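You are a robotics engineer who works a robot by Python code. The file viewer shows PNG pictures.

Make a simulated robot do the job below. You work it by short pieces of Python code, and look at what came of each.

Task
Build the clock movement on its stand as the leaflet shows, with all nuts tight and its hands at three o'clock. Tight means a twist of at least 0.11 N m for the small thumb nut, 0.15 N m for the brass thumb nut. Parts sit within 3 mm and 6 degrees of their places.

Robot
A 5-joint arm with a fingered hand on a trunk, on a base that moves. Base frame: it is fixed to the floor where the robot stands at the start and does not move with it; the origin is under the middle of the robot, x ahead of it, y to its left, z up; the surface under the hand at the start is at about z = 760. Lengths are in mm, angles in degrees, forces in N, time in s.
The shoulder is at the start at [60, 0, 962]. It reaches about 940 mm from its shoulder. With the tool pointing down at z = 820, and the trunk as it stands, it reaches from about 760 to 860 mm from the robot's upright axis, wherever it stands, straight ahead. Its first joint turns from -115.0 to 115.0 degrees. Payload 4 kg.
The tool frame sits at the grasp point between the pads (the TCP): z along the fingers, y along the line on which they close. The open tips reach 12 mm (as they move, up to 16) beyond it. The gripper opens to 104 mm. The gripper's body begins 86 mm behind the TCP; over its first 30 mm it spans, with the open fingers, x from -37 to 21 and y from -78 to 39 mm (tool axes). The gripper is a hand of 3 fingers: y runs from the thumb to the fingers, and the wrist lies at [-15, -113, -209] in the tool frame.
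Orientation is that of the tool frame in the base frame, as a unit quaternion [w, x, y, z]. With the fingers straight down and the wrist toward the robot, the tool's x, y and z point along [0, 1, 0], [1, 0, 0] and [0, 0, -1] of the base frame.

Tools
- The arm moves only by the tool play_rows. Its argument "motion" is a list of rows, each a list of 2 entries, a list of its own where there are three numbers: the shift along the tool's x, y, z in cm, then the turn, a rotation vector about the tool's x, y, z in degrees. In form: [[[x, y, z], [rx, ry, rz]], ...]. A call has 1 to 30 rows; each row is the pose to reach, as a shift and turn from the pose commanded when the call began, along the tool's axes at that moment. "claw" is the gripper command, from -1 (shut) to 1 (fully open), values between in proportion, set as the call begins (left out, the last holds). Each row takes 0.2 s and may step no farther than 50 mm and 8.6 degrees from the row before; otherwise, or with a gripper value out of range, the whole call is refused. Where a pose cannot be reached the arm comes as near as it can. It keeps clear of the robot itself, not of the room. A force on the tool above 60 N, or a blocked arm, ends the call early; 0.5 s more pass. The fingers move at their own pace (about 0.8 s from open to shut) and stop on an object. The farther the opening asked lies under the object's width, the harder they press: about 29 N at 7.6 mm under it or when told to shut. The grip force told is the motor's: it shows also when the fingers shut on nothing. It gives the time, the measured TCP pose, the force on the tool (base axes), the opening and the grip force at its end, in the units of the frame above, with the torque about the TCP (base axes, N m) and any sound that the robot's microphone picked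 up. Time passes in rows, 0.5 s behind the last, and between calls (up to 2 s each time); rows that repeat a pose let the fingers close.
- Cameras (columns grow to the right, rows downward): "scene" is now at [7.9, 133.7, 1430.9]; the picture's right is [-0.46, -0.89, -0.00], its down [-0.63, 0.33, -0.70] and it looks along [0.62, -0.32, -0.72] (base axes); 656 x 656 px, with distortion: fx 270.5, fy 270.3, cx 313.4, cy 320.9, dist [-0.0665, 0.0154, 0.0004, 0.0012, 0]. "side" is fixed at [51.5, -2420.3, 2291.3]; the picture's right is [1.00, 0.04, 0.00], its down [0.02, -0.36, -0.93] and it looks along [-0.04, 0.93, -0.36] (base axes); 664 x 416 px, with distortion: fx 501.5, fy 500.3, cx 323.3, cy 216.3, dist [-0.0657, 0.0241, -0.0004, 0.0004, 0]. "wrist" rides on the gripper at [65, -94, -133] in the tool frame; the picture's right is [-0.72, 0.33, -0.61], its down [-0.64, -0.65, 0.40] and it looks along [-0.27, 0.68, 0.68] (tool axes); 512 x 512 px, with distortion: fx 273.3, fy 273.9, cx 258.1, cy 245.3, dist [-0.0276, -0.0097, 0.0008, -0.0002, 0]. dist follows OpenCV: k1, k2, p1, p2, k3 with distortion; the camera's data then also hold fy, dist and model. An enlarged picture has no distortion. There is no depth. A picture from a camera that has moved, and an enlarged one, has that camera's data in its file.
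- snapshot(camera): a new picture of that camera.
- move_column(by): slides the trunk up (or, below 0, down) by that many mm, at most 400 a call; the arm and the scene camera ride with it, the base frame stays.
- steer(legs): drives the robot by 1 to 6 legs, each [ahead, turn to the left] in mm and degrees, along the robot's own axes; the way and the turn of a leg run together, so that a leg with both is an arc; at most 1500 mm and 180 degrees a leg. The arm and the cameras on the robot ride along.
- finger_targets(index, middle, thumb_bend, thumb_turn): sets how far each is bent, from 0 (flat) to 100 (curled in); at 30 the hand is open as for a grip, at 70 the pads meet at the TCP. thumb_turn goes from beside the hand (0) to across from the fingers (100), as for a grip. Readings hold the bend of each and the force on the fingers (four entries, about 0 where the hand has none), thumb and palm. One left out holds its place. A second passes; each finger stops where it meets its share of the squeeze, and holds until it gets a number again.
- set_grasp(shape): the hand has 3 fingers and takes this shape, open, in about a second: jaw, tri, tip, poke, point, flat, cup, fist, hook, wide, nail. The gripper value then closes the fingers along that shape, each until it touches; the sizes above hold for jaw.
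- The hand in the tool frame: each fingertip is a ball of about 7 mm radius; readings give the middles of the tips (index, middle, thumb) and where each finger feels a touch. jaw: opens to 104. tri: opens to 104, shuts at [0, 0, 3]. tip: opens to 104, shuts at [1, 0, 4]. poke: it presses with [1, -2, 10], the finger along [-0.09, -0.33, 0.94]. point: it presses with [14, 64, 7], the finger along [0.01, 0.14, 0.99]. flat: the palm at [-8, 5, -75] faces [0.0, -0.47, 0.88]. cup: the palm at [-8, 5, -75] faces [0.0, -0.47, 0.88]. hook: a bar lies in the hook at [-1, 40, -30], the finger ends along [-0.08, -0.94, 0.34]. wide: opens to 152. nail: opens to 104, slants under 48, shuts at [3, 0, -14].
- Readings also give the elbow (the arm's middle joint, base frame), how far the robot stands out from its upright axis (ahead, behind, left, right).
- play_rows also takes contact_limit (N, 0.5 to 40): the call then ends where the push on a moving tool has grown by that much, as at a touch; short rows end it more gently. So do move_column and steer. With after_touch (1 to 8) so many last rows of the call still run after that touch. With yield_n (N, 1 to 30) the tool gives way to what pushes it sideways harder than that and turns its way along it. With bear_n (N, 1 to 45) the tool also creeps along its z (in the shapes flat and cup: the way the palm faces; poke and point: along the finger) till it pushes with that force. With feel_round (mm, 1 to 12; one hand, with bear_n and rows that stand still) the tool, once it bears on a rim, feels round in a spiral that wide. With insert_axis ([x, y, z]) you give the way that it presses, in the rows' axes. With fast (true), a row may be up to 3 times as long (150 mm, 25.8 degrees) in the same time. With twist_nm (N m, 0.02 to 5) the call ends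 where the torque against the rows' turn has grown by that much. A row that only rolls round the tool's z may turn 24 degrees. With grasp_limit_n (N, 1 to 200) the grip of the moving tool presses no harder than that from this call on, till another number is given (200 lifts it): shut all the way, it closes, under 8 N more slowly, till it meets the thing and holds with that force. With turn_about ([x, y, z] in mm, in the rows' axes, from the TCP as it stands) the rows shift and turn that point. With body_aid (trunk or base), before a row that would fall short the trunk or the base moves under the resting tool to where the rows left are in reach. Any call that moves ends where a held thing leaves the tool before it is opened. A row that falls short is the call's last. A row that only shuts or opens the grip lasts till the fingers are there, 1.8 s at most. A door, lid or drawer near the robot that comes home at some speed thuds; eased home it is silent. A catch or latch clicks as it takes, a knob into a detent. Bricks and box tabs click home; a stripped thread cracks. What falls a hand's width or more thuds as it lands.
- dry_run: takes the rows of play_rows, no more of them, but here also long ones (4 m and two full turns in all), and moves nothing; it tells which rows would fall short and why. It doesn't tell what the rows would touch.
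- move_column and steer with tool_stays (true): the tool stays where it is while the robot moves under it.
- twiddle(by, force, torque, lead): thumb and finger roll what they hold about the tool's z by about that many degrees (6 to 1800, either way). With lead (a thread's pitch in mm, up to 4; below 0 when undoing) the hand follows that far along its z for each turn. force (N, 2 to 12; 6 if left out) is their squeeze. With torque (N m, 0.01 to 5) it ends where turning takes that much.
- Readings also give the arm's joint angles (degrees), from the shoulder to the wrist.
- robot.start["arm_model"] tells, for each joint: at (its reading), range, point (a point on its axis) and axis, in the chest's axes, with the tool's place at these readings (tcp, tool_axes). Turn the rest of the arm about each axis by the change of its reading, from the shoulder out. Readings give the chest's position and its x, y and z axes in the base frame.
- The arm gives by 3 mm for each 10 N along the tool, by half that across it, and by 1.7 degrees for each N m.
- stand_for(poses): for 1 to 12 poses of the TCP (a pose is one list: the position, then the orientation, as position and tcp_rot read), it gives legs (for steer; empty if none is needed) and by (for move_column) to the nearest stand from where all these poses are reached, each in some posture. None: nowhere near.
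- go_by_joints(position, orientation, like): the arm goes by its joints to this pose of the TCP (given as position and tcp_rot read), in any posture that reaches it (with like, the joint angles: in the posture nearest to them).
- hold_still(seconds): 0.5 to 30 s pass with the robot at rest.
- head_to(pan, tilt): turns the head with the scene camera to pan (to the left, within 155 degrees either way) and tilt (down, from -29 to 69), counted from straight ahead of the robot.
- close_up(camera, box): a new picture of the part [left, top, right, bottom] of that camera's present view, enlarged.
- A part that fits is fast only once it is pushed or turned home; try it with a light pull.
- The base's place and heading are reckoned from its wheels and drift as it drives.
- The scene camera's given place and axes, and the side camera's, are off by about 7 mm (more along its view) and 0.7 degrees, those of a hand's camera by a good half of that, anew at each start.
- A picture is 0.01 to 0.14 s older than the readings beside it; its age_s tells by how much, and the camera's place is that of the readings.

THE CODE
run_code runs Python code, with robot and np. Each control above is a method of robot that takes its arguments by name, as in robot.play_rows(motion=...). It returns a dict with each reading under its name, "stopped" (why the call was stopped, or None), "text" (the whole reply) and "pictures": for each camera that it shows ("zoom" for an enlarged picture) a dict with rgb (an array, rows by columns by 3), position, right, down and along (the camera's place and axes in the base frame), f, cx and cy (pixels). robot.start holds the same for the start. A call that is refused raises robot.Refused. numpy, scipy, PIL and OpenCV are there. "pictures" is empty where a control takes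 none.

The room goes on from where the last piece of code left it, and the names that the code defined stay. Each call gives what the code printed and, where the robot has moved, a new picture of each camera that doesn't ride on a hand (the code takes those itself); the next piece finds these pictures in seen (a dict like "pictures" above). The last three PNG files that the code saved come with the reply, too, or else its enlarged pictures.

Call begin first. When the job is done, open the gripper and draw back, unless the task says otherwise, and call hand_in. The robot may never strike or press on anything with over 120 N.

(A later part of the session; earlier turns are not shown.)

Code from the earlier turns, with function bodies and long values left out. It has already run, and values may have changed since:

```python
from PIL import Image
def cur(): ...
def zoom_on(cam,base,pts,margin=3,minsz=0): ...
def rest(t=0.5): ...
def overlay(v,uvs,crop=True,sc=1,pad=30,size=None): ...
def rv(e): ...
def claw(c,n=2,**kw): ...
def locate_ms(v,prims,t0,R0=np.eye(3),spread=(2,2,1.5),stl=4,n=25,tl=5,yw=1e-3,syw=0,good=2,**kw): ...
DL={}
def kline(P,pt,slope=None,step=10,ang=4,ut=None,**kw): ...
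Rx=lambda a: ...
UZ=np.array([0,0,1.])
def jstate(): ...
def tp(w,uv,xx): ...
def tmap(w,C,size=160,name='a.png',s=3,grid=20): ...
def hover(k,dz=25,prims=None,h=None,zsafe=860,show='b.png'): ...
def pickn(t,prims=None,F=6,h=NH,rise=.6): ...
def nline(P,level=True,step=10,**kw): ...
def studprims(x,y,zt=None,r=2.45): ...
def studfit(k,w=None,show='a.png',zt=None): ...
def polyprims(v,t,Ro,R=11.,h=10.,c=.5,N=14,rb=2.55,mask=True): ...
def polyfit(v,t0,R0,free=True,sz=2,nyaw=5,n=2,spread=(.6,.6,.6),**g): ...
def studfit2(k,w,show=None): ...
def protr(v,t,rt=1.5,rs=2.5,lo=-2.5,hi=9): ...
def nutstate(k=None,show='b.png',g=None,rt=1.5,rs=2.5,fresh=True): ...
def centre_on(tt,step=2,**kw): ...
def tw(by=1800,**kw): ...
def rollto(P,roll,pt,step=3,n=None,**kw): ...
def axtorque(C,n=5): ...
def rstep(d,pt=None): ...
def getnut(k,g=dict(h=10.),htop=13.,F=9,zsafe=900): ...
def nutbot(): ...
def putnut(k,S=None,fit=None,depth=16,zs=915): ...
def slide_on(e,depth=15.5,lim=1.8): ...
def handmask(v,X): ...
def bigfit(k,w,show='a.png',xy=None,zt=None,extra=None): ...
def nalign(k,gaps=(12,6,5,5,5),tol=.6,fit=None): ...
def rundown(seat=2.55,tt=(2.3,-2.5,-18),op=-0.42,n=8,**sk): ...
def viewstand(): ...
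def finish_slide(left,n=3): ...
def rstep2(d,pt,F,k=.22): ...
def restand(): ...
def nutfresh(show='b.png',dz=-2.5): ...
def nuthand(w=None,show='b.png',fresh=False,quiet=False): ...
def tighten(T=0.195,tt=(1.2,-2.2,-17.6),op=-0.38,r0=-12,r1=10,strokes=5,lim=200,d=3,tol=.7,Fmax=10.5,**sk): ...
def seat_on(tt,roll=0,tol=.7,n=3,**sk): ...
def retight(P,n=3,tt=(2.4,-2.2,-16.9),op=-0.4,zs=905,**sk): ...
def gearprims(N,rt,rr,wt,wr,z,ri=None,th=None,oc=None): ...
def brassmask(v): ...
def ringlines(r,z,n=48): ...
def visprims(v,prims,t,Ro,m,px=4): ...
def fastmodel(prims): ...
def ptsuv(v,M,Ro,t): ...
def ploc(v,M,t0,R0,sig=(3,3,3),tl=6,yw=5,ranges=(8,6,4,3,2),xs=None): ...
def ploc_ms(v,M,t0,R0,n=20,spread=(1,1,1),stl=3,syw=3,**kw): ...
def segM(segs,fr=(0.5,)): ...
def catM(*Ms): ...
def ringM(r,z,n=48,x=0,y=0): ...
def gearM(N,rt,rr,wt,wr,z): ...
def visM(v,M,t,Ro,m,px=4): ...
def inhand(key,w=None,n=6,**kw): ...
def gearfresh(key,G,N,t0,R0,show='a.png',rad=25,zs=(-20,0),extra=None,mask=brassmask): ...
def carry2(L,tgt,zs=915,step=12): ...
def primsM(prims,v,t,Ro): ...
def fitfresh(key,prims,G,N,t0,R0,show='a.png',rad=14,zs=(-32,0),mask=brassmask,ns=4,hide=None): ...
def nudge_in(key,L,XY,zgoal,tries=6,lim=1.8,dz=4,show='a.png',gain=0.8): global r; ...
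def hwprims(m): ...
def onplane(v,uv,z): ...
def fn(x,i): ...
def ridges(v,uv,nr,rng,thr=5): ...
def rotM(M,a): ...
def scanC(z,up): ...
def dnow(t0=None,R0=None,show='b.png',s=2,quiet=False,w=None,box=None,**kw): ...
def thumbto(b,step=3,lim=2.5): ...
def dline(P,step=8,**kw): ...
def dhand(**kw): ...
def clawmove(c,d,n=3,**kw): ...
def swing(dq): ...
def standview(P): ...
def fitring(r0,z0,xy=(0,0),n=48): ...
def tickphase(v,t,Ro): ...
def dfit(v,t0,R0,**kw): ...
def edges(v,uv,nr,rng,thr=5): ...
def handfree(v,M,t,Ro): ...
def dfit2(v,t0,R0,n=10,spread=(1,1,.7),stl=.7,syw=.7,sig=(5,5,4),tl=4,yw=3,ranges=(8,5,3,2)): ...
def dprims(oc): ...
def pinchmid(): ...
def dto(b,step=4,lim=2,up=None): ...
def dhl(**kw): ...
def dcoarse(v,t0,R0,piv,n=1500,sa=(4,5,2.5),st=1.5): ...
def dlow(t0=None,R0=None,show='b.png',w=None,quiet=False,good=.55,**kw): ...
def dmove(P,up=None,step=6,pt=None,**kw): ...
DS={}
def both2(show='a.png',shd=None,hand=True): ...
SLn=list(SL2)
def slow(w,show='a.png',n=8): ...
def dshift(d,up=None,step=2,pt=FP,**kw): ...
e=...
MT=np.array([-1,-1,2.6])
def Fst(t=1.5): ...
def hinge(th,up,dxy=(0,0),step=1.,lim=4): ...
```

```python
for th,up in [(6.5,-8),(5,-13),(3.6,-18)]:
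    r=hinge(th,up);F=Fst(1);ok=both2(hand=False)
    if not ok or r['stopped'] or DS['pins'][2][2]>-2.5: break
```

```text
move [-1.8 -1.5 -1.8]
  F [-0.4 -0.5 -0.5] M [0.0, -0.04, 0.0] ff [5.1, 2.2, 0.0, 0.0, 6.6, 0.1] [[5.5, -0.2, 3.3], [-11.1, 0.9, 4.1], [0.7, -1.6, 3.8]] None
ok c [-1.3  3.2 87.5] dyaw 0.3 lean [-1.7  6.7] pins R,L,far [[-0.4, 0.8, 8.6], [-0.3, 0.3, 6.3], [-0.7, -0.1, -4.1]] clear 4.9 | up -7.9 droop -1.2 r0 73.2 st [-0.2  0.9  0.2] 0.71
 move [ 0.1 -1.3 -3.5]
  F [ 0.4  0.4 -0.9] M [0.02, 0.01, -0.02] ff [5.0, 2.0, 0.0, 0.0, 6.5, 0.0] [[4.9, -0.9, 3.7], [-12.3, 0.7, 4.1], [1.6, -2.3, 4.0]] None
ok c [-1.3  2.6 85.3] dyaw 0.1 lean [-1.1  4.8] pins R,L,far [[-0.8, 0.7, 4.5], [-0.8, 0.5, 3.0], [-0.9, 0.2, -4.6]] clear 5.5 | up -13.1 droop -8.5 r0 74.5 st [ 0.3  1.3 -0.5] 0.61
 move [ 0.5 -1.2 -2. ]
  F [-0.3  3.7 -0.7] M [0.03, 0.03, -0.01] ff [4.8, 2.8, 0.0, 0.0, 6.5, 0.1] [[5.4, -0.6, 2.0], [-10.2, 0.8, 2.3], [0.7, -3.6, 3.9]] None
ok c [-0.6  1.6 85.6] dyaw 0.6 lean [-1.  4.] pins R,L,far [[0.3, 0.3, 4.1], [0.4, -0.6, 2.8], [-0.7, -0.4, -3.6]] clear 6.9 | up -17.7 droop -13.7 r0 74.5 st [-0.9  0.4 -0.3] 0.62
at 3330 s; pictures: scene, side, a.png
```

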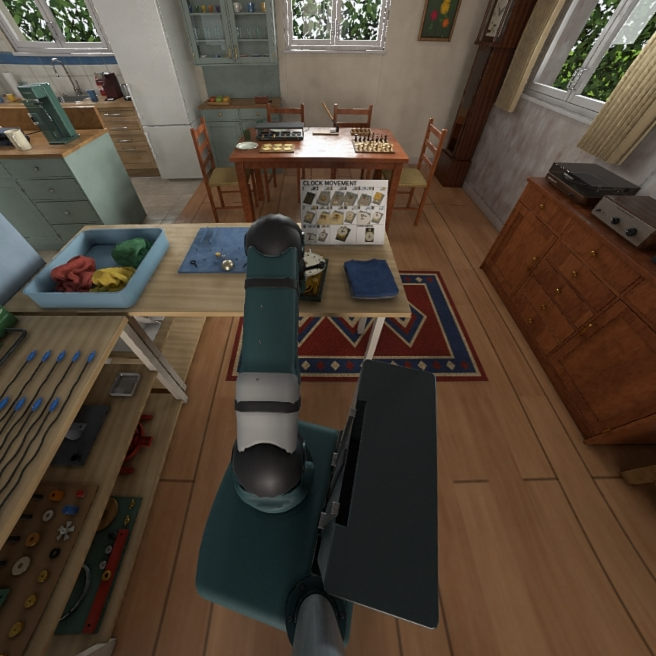

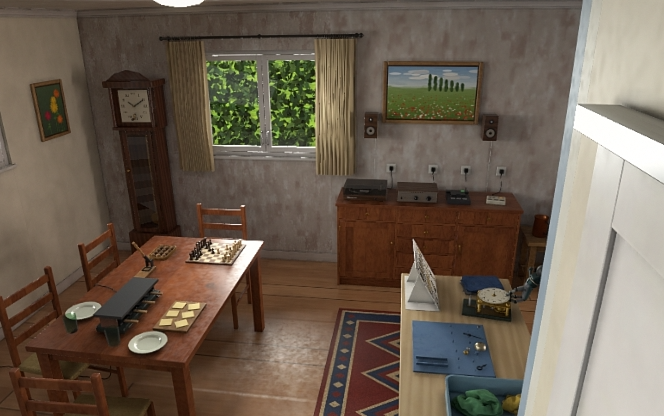

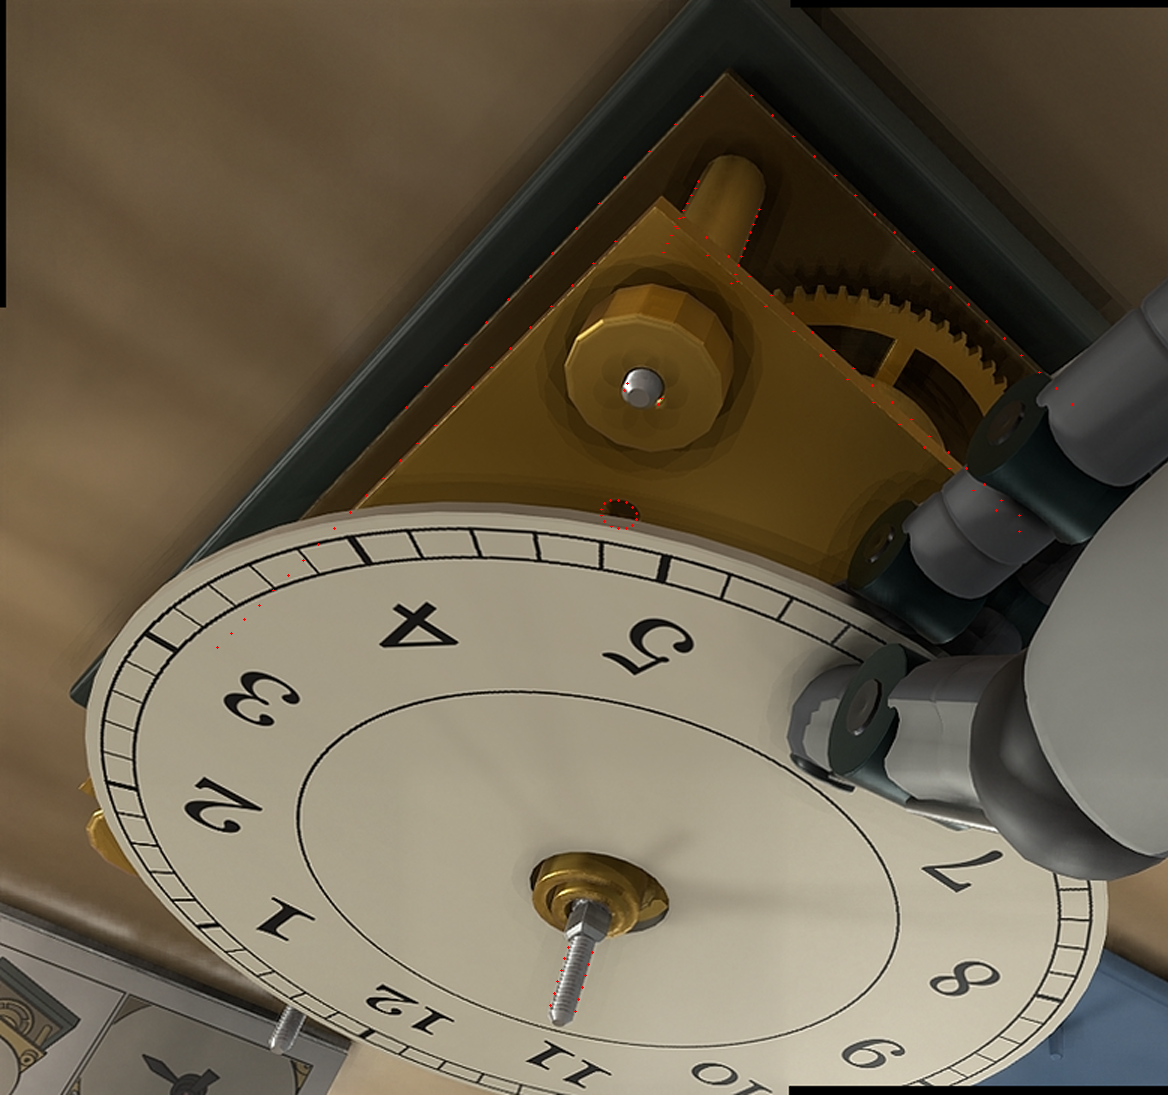

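```python
def hmove(d,up=None,lim=4,step=.7):
    p,R=cur();up=-jstate()[1] if up is None else up;return kline(p+R@MT+DS['Rs']@np.array(d,float),MT,-up,step=step,ang=1.,ut=UZ,contact_limit=lim)
def holez(name='c.png'):
    w=DL['w'];v=zoom_on('wrist',w,[DL['t']+[a,b,c] for a in(-15,15) for b in(-15,15) for c in(0,8)],margin=3,minsz=70);Image.fromarray(v['rgb']).resize((900,900),Image.LANCZOS).save(name)
r=hmove([0,0.8,0],lim=8);F=Fst(1);both2(hand=False,show=None);holez()
```

```text
F [-0.1  2.  -0.8] M [0.03, 0.03, 0.03] ff [4.3, 2.6, 0.0, 0.0, 6.5, 0.0] [[6.0, -0.6, 3.3], [-10.5, 0.7, 2.8], [0.6, -2.1, 3.6]] None
ok c [-0.9  2.  85. ] dyaw 0.1 lean [-1.   4.4] pins R,L,far [[-0.4, 0.3, 3.9], [-0.4, 0.0, 2.5], [-0.6, -0.2, -4.5]] clear 6.6 | up -17.6 droop -13.4 r0 74.5 st [-0.9  0.4  0.6] 0.52
at 3332 s; pictures: scene, side, c.png
```

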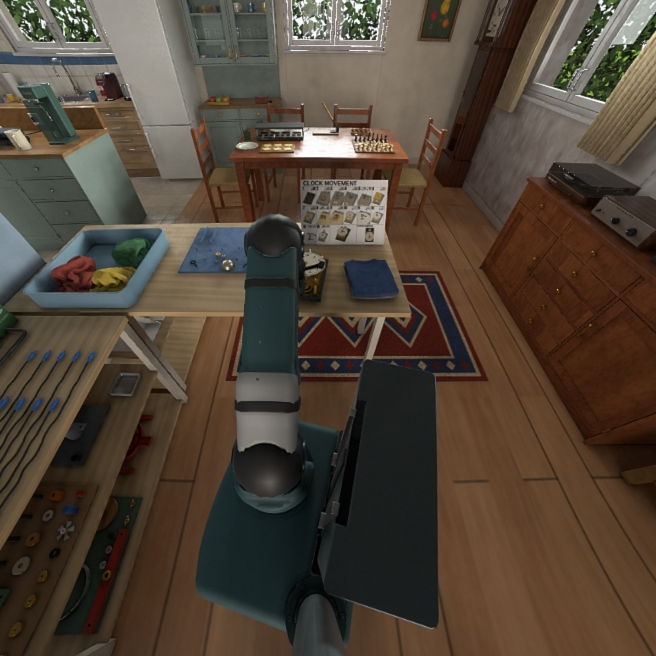

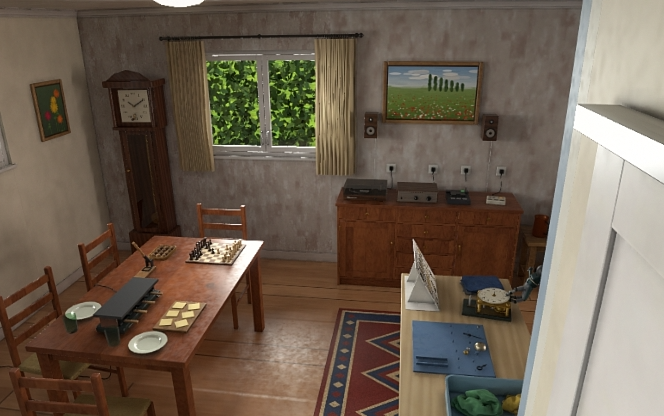

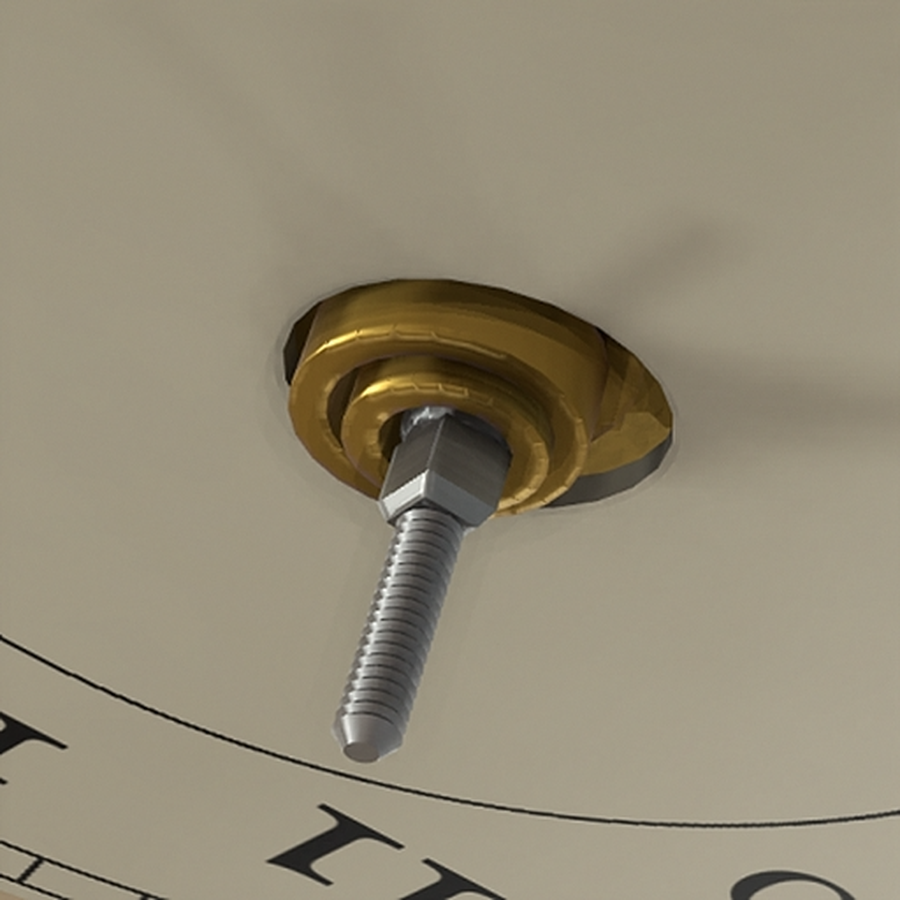

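```python
r=hmove([1.2,0.3,0],lim=8);r=hmove([0,-0.4,-2.5],lim=3);F=Fst(1);both2(hand=False,show=None);holez()
```

```text
F [-0.1 -0.4  0.9] M [0.01, 0.02, 0.0] ff [4.4, 2.8, 0.1, 0.0, 7.3, 0.0] [[6.2, -0.8, 2.5], [-11.1, 2.1, 3.0], [1.5, -2.1, 4.1]] None
ok c [-0.1  1.8 84.8] dyaw 0.6 lean [-1.7  2.3] pins R,L,far [[1.1, 1.3, 2.4], [1.1, 0.4, 0.1], [0.0, 0.8, -2.8]] clear 3.9 | up -18.1 droop -15.9 r0 74.6 st [ 0.5  0.9 -0.6] 0.54
at 3335 s; pictures: scene, side, c.png
```

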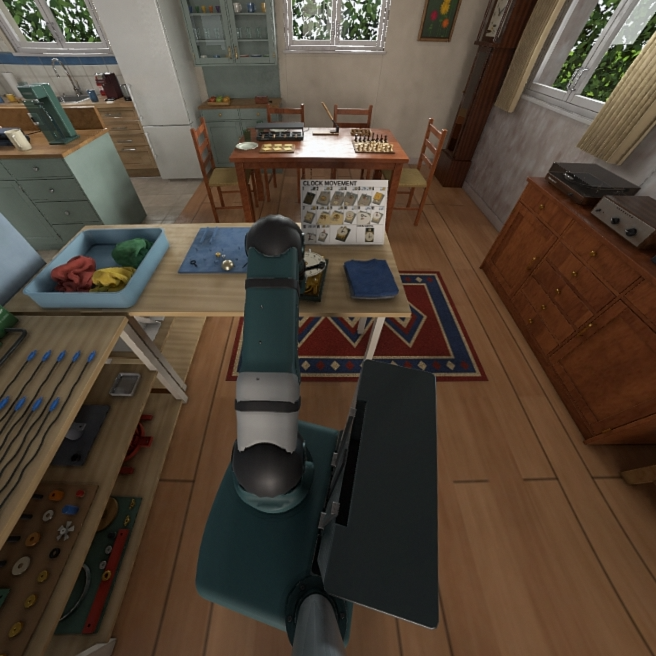

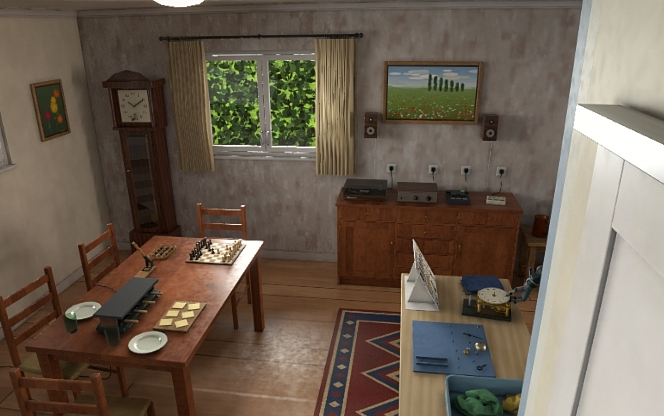

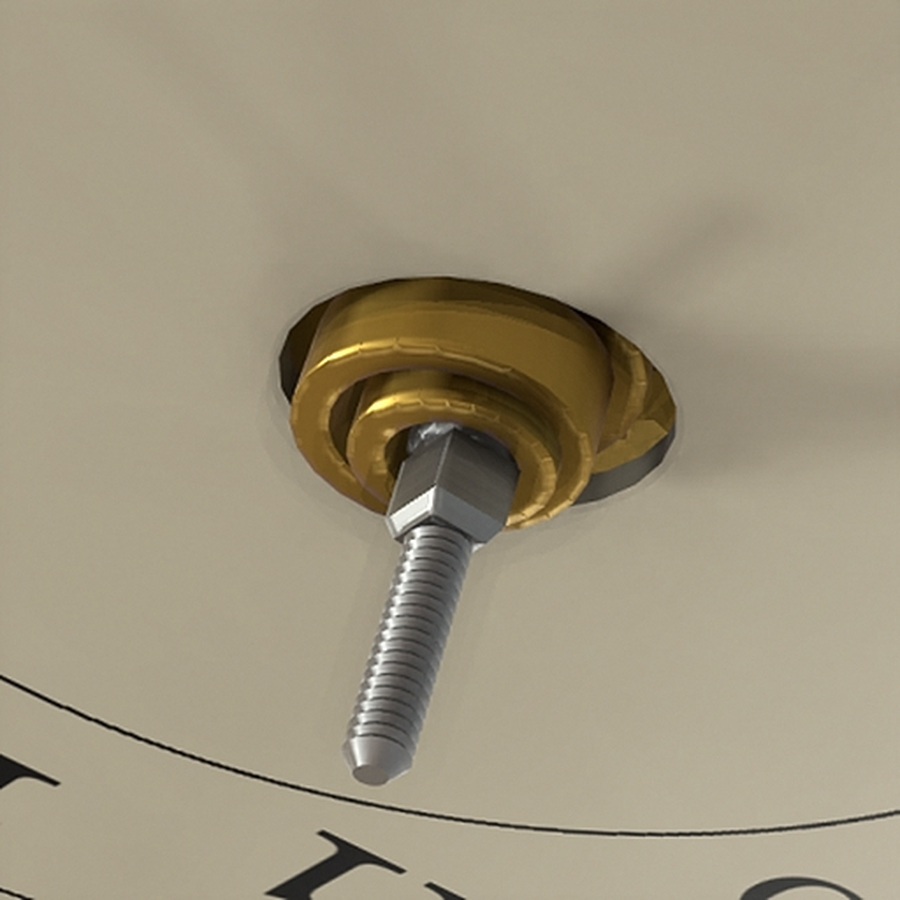

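```python
r=hmove([-1.5,-0.3,0.3],up=-20,lim=6);F=Fst(1);both2(hand=False,show=None)
r=hmove([0,-0.2,-2.0],up=-22,lim=3);F=Fst(1);both2(hand=False);holez()
```

```text
F [-0.2  1.8  0.2] M [0.0, 0.01, -0.01] ff [4.7, 2.8, 0.1, 0.1, 7.6, 0.1] [[5.9, -0.2, 3.3], [-11.3, 1.0, 2.1], [0.9, -1.9, 3.8]] None
ok c [-0.1  0.9 85.1] dyaw -0.3 lean [-0.1  2.2] pins R,L,far [[-0.3, -0.2, 1.5], [-0.3, 0.1, 1.3], [0.2, -0.1, -2.4]] clear 5.1 | up -19.7 droop -17.7 r0 75.0 st [ 0.1 -0.2 -0.4] 0.51
  F [-0.7 -0.   0.4] M [0.05, 0.04, 0.01] ff [5.1, 2.9, 0.0, 0.1, 8.4, 0.1] [[5.7, 0.0, 2.2], [-10.7, 1.9, 2.3], [1.8, -3.5, 5.5]] None
ok c [ 0.2  0.6 85. ] dyaw -0.2 lean [0.2 0.5] pins R,L,far [[-0.0, 0.2, -0.2], [-0.0, 0.5, 0.1], [0.3, 0.3, -0.9]] clear 2.7 | up -21.9 droop -21.6 r0 75.3 st [-0.4 -0.   0.2] 0.49
at 3339 s; pictures: scene, side, a.png, c.png
```

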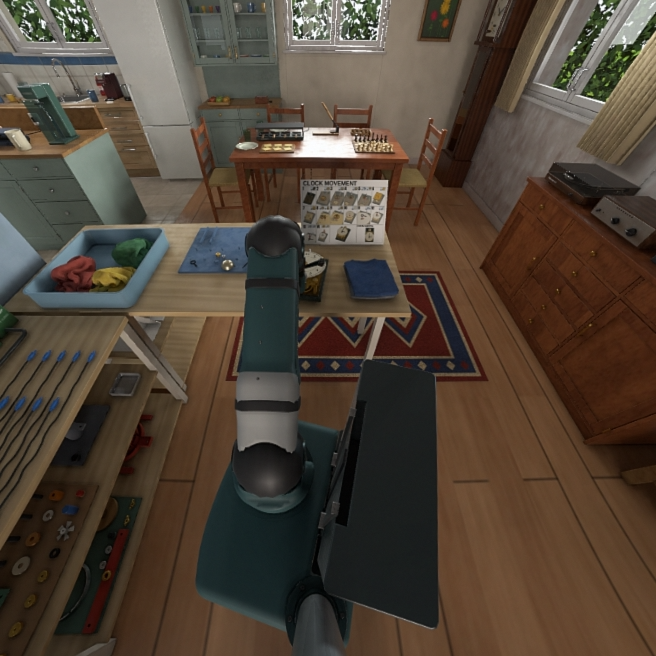

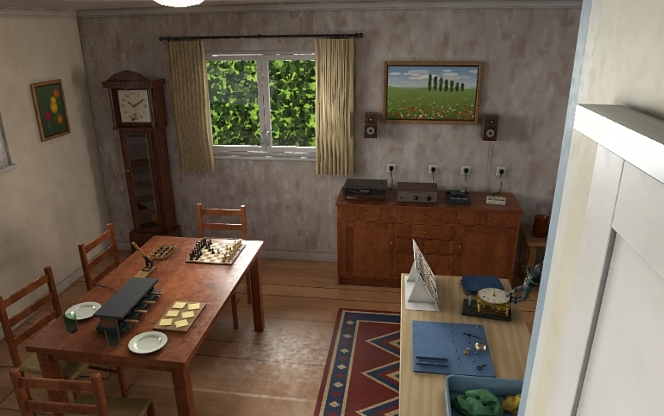

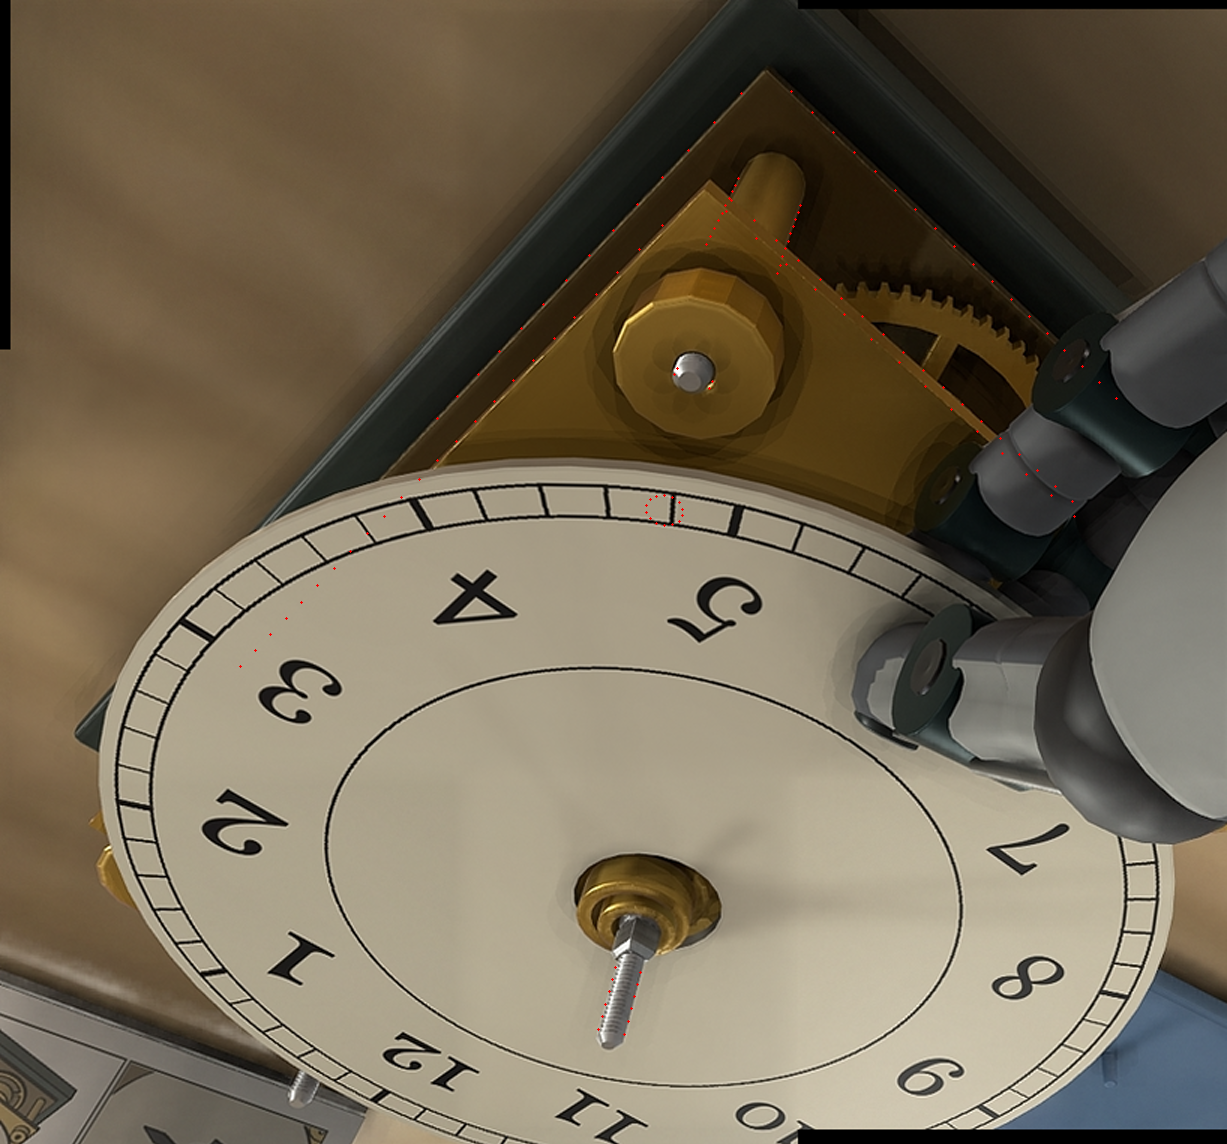

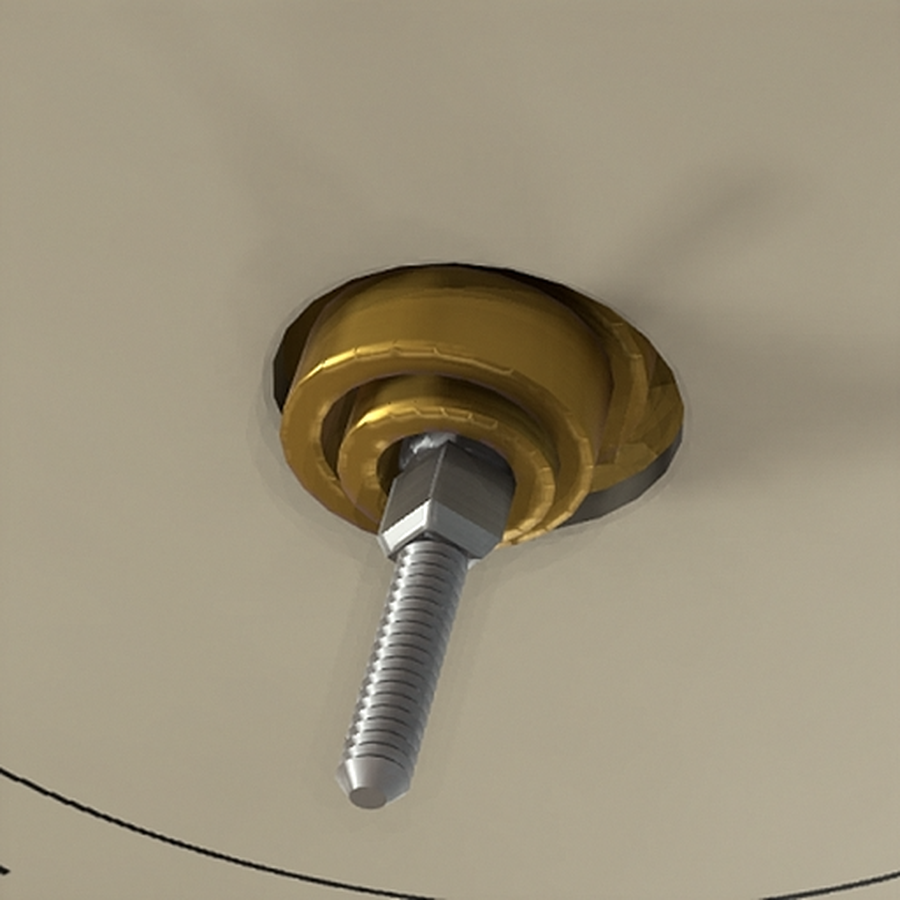

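```python
SL2=[q for q in SLn if q[0]!='circ' and q!=('line',(70,-90,59.8),(70,40,59.8),24) and q[:4]!=('cyl',55,-75,5.95)]+[('line',(70,-90,59.8),(70,-30,59.8),16),('cyl',55,-75,5.95,4,22,6),('cyl',0,0.5,1.95,97,107,6),('cyl',0.1,126.4,2.45,56,64,4)]
r=hmove([0,0.9,4],up=-20,lim=5);F=Fst(1);both2(hand=False,show=None)
r=hmove([0,1.1-0.0,4.5],up=-18,lim=5);F=Fst(1);both2(hand=False);holez()
```

```text
F [-0.2  0.1  0.2] M [-0.02, 0.03, 0.01] ff [4.7, 2.8, 0.1, 0.0, 7.5, 0.0] [[5.7, -0.3, 3.2], [-10.9, 0.9, 3.0], [0.9, -2.9, 4.2]] None
ok c [-0.1  1.8 85.3] dyaw -0.3 lean [0.1 3.3] pins R,L,far [[-0.3, 0.2, 2.5], [-0.3, 0.6, 2.6], [0.1, 0.2, -3.2]] clear 7.1 | up -20.3 droop -17.2 r0 75.1 st [-0.4  0.5 -1. ] 0.6
  F [ 0.5 -1.2  0. ] M [0.03, -0.02, 0.0] ff [4.8, 2.3, 0.0, 0.0, 6.6, 0.0] [[5.2, 0.2, 2.9], [-10.8, 1.0, 3.3], [0.5, -2.2, 3.5]] None
ok c [-0.1  2.7 86.8] dyaw -0.7 lean [1.  5.9] pins R,L,far [[-1.1, -0.2, 5.5], [-1.1, 0.8, 6.8], [0.0, -0.2, -4.1]] clear 9.4 | up -18.0 droop -12.3 r0 74.3 st [-0.3  0.9 -0.7] 0.64
at 3344 s; pictures: scene, side, a.png, c.png
```

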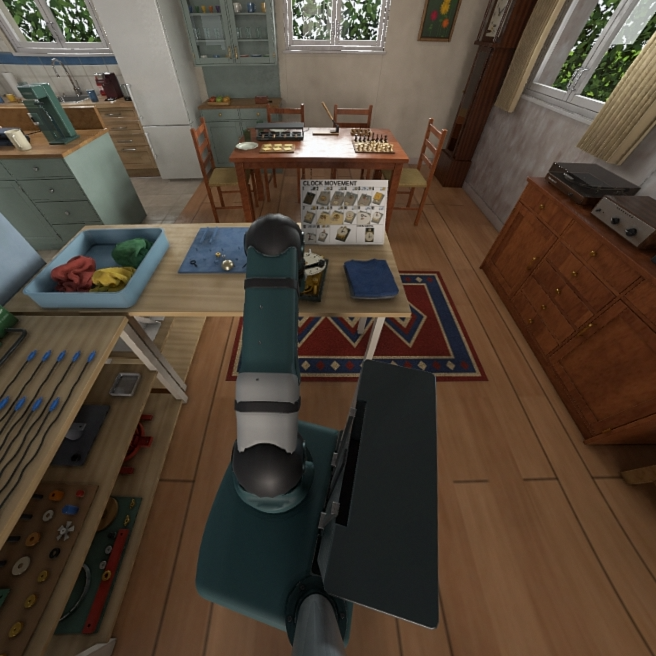

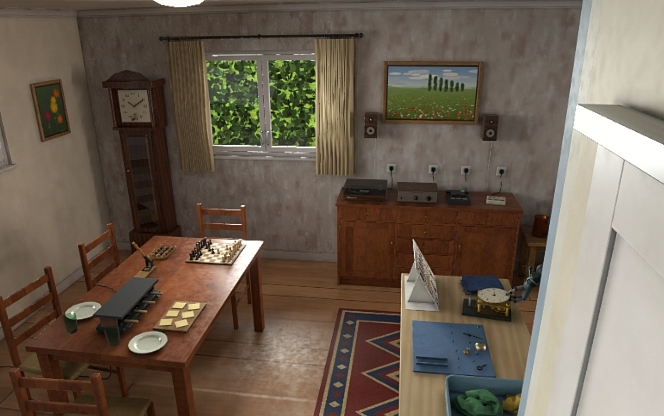

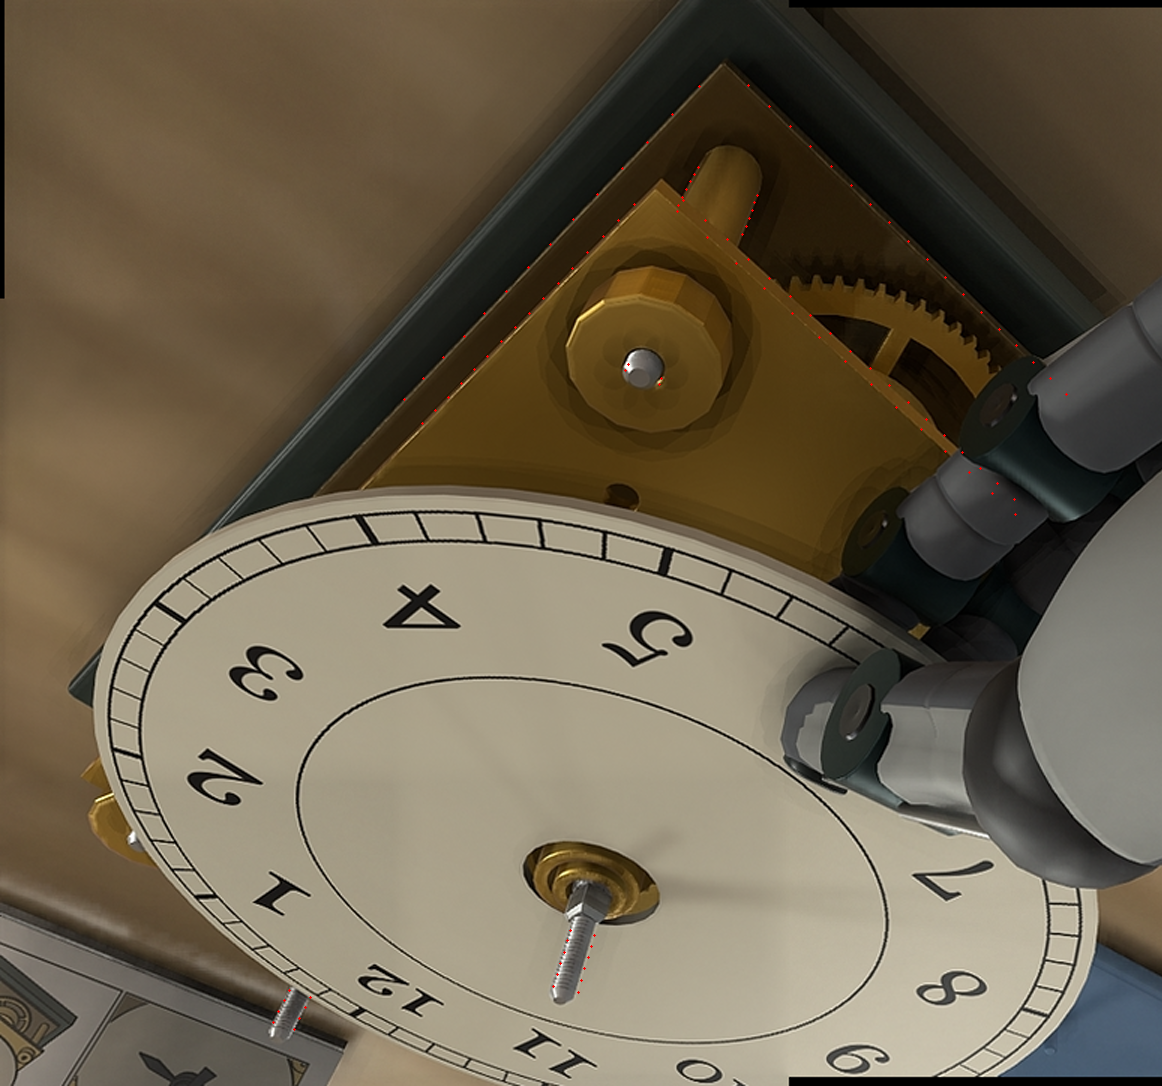

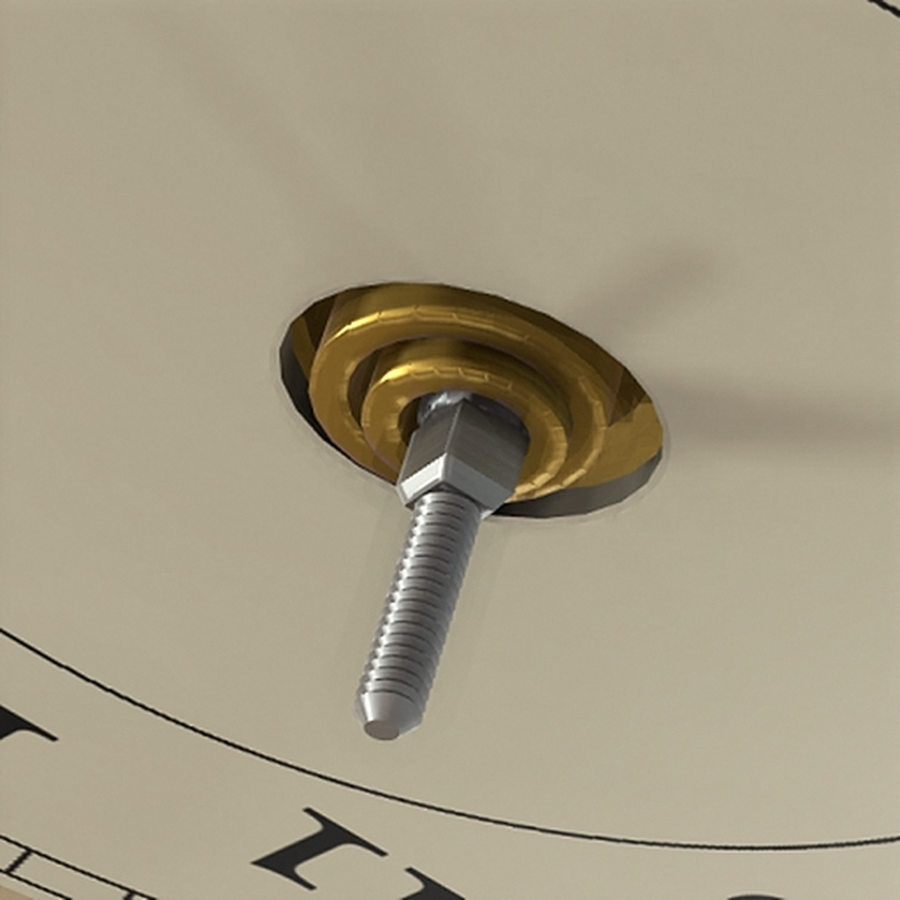

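```python
def pipefit(show='c.png'):
    w=DL['w'];ts,Rs=DS['ts'],DS['Rs'];t0=ts+Rs@[0.7,1,89.3];v=zoom_on('wrist',w,[t0+[a,b,c] for a in(-15,15) for b in(-15,15) for c in(-4,4)],margin=3,minsz=80)
    pr=[('far',0,0,-.2,9.0,20,100),('near',0,0,-.3,9.05,14,70),('cyl',0,0,9.1,-2.5,-.5,3)]
    t,Ro,info=locate_ms(v,pr,t0,Rs,n=20,spread=(.8,.8,0),stl=0,tl=.05,sig=(3,3,.02),ranges=(8,5,3,2));e=Rs.T@(t-ts);print('pipe',e.round(1),'rel. hole',(e-DS['c']).round(1),info['score'])
    if show: Image.fromarray(overlay(v,info['uv'],crop=False,size=800)).save(show)
    return e
pipefit(None)
r=hmove([0,-0.9,-2.2],lim=5)
for k in range(3):
    r=hmove([-1.9,0,0],lim=3,step=.5);F=Fst(1);both2(hand=False,show=None);e=pipefit()
    if abs(F[0])>2 or e[0]<0.1: break
```

```text
pipe [ 1.7  0.3 89.3] rel. hole [ 1.8 -2.4  2.5] 0.57
  F [-0.2  1.8 -0.9] M [0.01, -0.01, 0.01] ff [4.7, 2.5, 0.1, 0.0, 6.5, 0.1] [[6.0, 0.2, 2.9], [-11.5, 0.9, 3.1], [1.3, -1.6, 3.4]] None
ok c [-0.7  2.1 85.5] dyaw -1.2 lean [1.  4.7] pins R,L,far [[-2.0, -0.7, 3.3], [-2.0, 1.0, 4.5], [-0.0, -0.2, -4.4]] clear 7.0 | up -18.0 droop -13.4 r0 74.6 st [-0.3  0.2  0.2] 0.61
pipe [ 1.8  0.7 89.3] rel. hole [ 2.4 -1.4  3.8] 0.49
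  F [-0.2 -0.5 -1. ] M [-0.01, 0.02, 0.02] ff [4.8, 2.5, 0.0, 0.0, 6.8, 0.1] [[6.3, -0.2, 3.5], [-10.7, 1.0, 2.6], [1.2, -2.5, 4.5]] None
ok c [-1.4  2.3 86. ] dyaw -1.8 lean [0.6 5.1] pins R,L,far [[-3.1, -1.0, 4.4], [-3.1, 1.5, 5.1], [-0.0, -0.2, -4.2]] clear 7.9 | up -17.8 droop -13.0 r0 74.4 st [-0.6  0.7  0.2] 0.61
pipe [ 1.7  0.3 89.3] rel. hole [ 3.1 -2.   3.3] 0.62
  F [-0.2  0.2  0. ] M [0.0, 0.01, -0.02] ff [4.9, 2.6, 0.0, 0.0, 6.8, 0.0] [[5.6, -0.4, 3.1], [-11.1, 1.1, 3.1], [1.2, -2.1, 4.3]] None
ok c [-2.5  2.6 85.7] dyaw -2.7 lean [0.5 5.3] pins R,L,far [[-4.8, -1.4, 4.3], [-4.7, 2.4, 4.7], [-0.2, -0.0, -4.7]] clear 7.7 | up -17.9 droop -12.9 r0 74.5 st [ 0.6  0.8 -0.1] 0.62
pipe [ 1.3  0.  89.3] rel. hole [ 3.8 -2.6  3.6] 0.57
at 3351 s; pictures: scene, side, c.png
```

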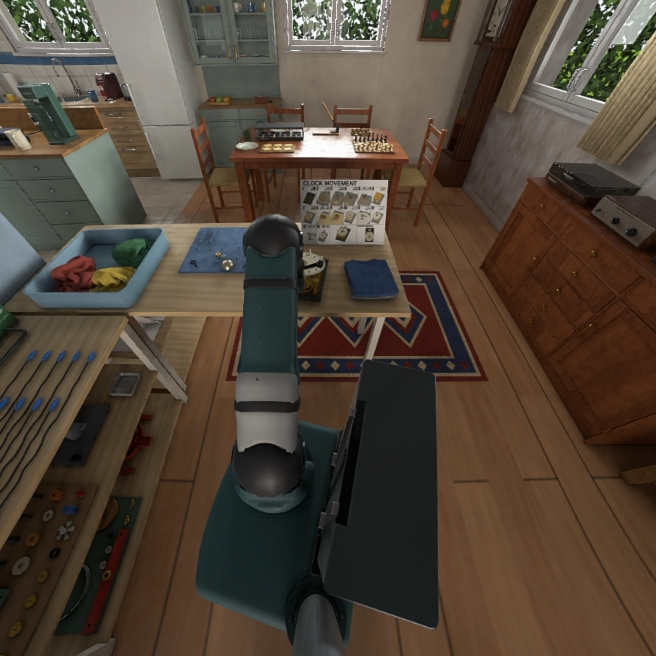

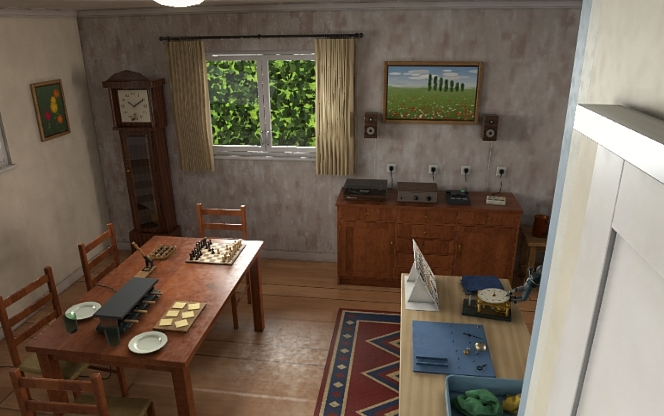

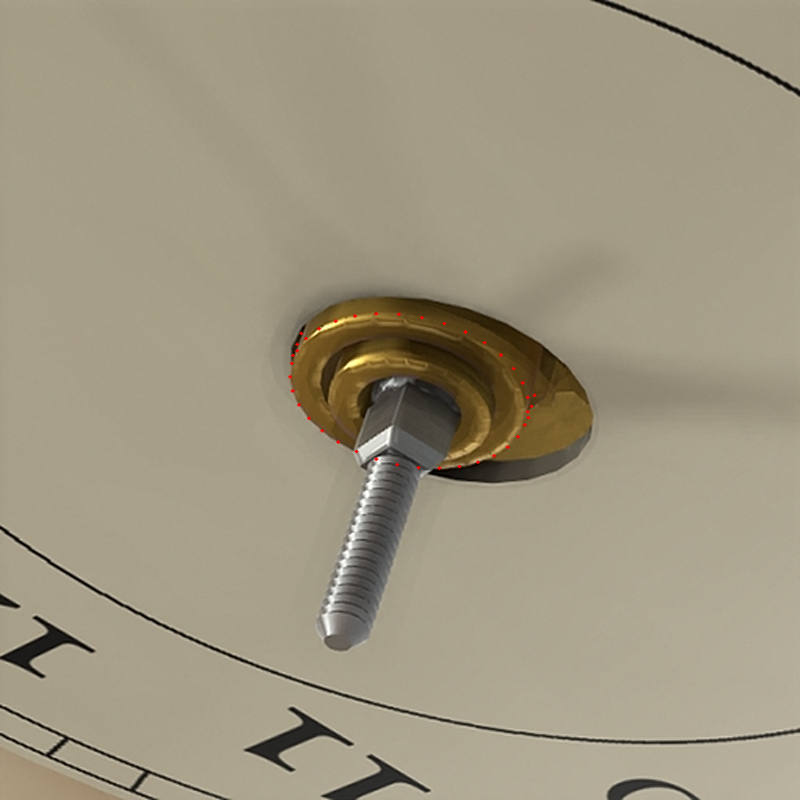

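```python
lat=np.array([.94,.34])
r=hmove([-1.9,0,0],lim=3,step=.5);F=Fst(1);both2(hand=False,show=None);e=pipefit(None);print('lateral',e[:2]@lat)
for k in range(4):
    dx=-DS['pins'][:2,0].mean()*1.28
    if abs(dx)<0.45: break
    r=hmove([dx if abs(dx)<3 else dx*.8,0,0],lim=4,step=1);both2(hand=False,show=None)
F=Fst(1);e=pipefit();print('lateral',e[:2]@lat)
```

```text
F [ 1.2  0.6 -1.2] M [0.0, -0.04, -0.04] ff [5.0, 2.5, 0.0, 0.1, 6.8, 0.0] [[6.1, -0.2, 4.0], [-10.9, 1.1, 3.3], [1.0, -1.9, 4.3]] None
ok c [-2.8  2.1 86.8] dyaw -3.1 lean [0.7 5. ] pins R,L,far [[-5.6, -2.1, 5.2], [-5.5, 2.3, 5.8], [-0.1, -0.4, -3.3]] clear 9.7 | up -17.9 droop -13.0 r0 74.3 st [-0.4  0.4 -0.8] 0.66
pipe [ 0.4  1.3 89.3] rel. hole [ 3.2 -0.8  2.5] 0.62
lateral 0.7777053438806556
ok c [-1.3  2.  87.1] dyaw -1.4 lean [0.6 5.1] pins R,L,far [[-2.6, -1.1, 5.5], [-2.6, 0.9, 6.2], [-0.2, -0.5, -3.1]] clear 8.9 | up -17.9 droop -13.0 r0 74.4 st [-0.7  1.2 -0.9] 0.67
ok c [-0.2  2.1 86.4] dyaw -0.5 lean [1.1 5.1] pins R,L,far [[-1.0, -0.3, 4.4], [-1.0, 0.4, 5.8], [-0.3, -0.4, -3.8]] clear 8.0 | up -17.9 droop -13.0 r0 74.4 st [-0.8  1.3 -0.8] 0.69
ok c [ 0.2  2.2 86.2] dyaw -0.1 lean [1.2 5.1] pins R,L,far [[-0.4, -0.1, 4.1], [-0.4, 0.2, 5.7], [-0.2, -0.3, -4.0]] clear 7.8 | up -17.9 droop -13.0 r0 74.4 st [ 0.2  1.3 -0.1] 0.64
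ok c [ 0.7  2.1 85.9] dyaw 0.2 lean [1.3 4.9] pins R,L,far [[0.3, 0.1, 3.6], [0.3, -0.1, 5.4], [-0.1, -0.3, -4.1]] clear 7.4 | up -17.9 droop -13.2 r0 74.5 st [ 0.   0.4 -0.1] 0.66
  F [-0.2  1.8 -1.7] M [-0.04, 0.02, 0.02] ff [4.9, 2.4, 0.0, 0.0, 6.5, 0.1] [[6.2, 0.5, 2.7], [-11.7, 0.6, 2.4], [1.2, -1.9, 4.4]] None
pipe [-0.   1.4 89.3] rel. hole [-0.7 -0.6  3.4] 0.51
lateral 0.47938674197586856
at 3358 s; pictures: scene, side, c.png
```

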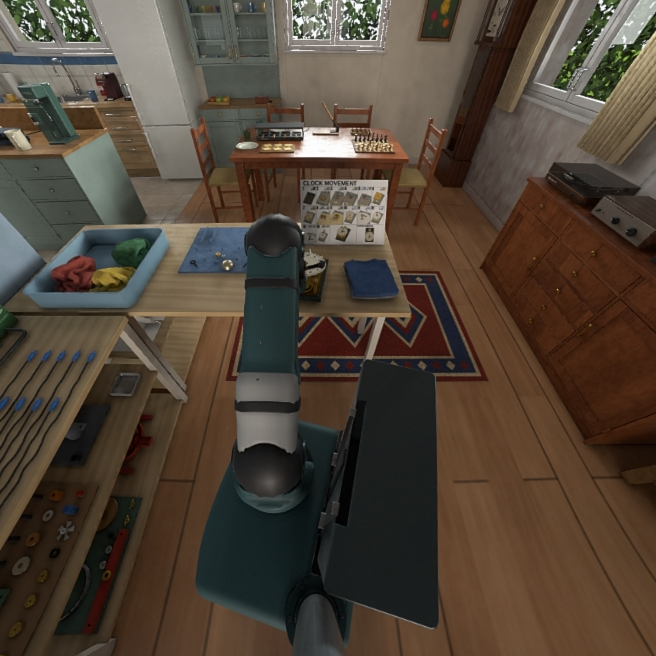

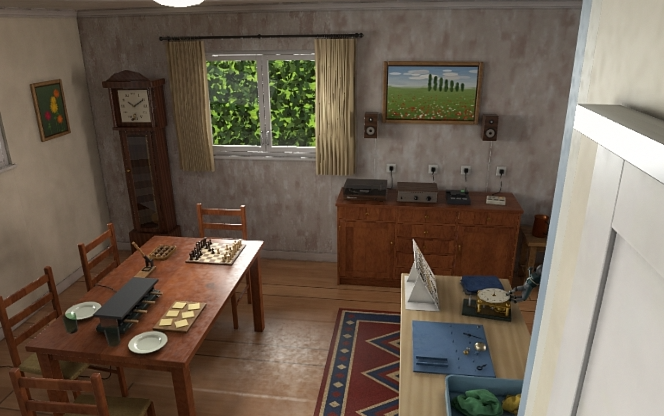

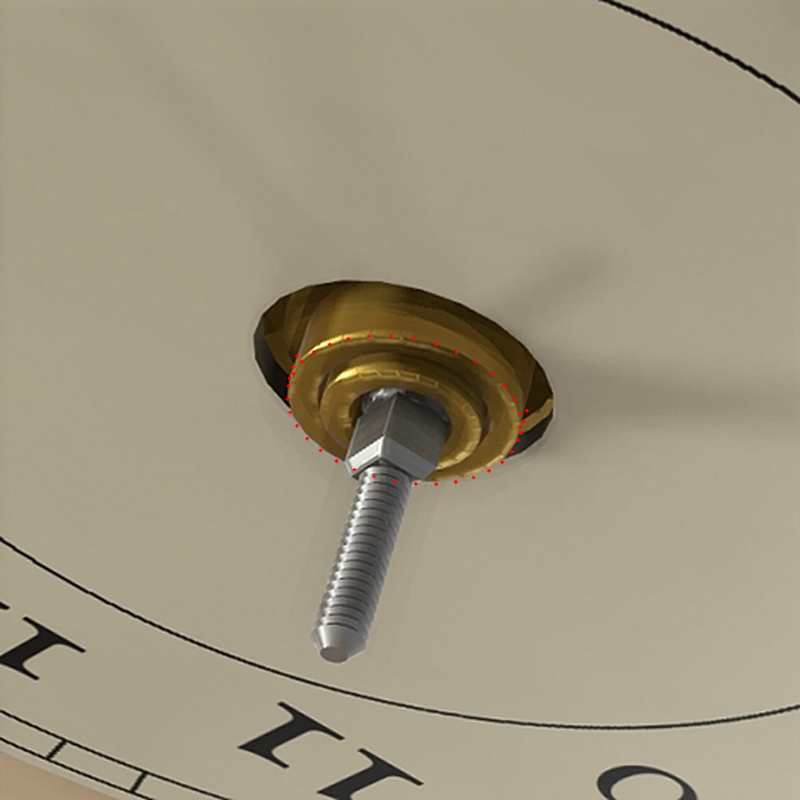

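```python
F=np.array([0,1.8,0])
for k,(dz,up) in enumerate([(-2.6,-19),(-2.4,-21),(-2.0,-23)]):
    dx=np.clip(-DS['pins'][:2,0].mean()*.9-.1,-.7,.7);dy=dz*.2+np.clip(F[1]*.2,-.4,.6)
    r=hmove([dx,dy,dz],up=up,lim=3.5,step=.6);F=Fst(1);both2(hand=False,show=None)
    if F[2]>1.5: break
holez()
```

```text
F [ 0.2 -0.3 -0.9] M [0.04, 0.0, 0.0] ff [5.0, 2.6, 0.0, 0.0, 7.0, 0.1] [[6.4, 0.0, 3.0], [-10.8, 1.1, 1.6], [1.1, -1.4, 4.0]] None
ok c [ 0.8  1.5 84.5] dyaw 0.2 lean [1.5 3.6] pins R,L,far [[0.3, 0.1, 1.0], [0.4, -0.1, 3.1], [-0.1, -0.2, -4.2]] clear 5.1 | up -19.0 droop -15.6 r0 74.6 st [-0.9  1.2  0.1] 0.63
  F [-0.7  0.5 -0.2] M [0.03, 0.03, 0.02] ff [5.1, 2.7, 0.0, 0.0, 7.4, 0.0] [[6.7, 0.0, 2.7], [-10.4, 0.8, 1.5], [0.8, -2.5, 3.4]] None
ok c [ 0.8  1.5 83.6] dyaw 0.1 lean [1.4 2.9] pins R,L,far [[0.2, 0.3, -0.4], [0.3, 0.2, 1.5], [-0.0, 0.2, -4.6]] clear 4.1 | up -20.9 droop -18.2 r0 74.8 st [ 0.2 -0.2  0.1] 0.59
  F [-0.3 -0.   2. ] M [0.02, 0.06, 0.04] ff [4.4, 4.6, 0.0, 0.0, 9.1, 0.0] [[6.2, -0.3, 1.8], [-10.8, 1.0, 2.4], [1.1, -2.5, 4.9]] None
ok c [ 0.5  0.3 83.7] dyaw 0.2 lean [0.4 1.7] pins R,L,far [[0.5, -0.3, -0.7], [0.5, -0.6, -0.1], [0.1, -0.5, -3.3]] clear 3.6 | up -22.9 droop -21.4 r0 75.1 st [-1.   1.1 -0.3] 0.62
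at 3365 s; pictures: scene, side, c.png
```

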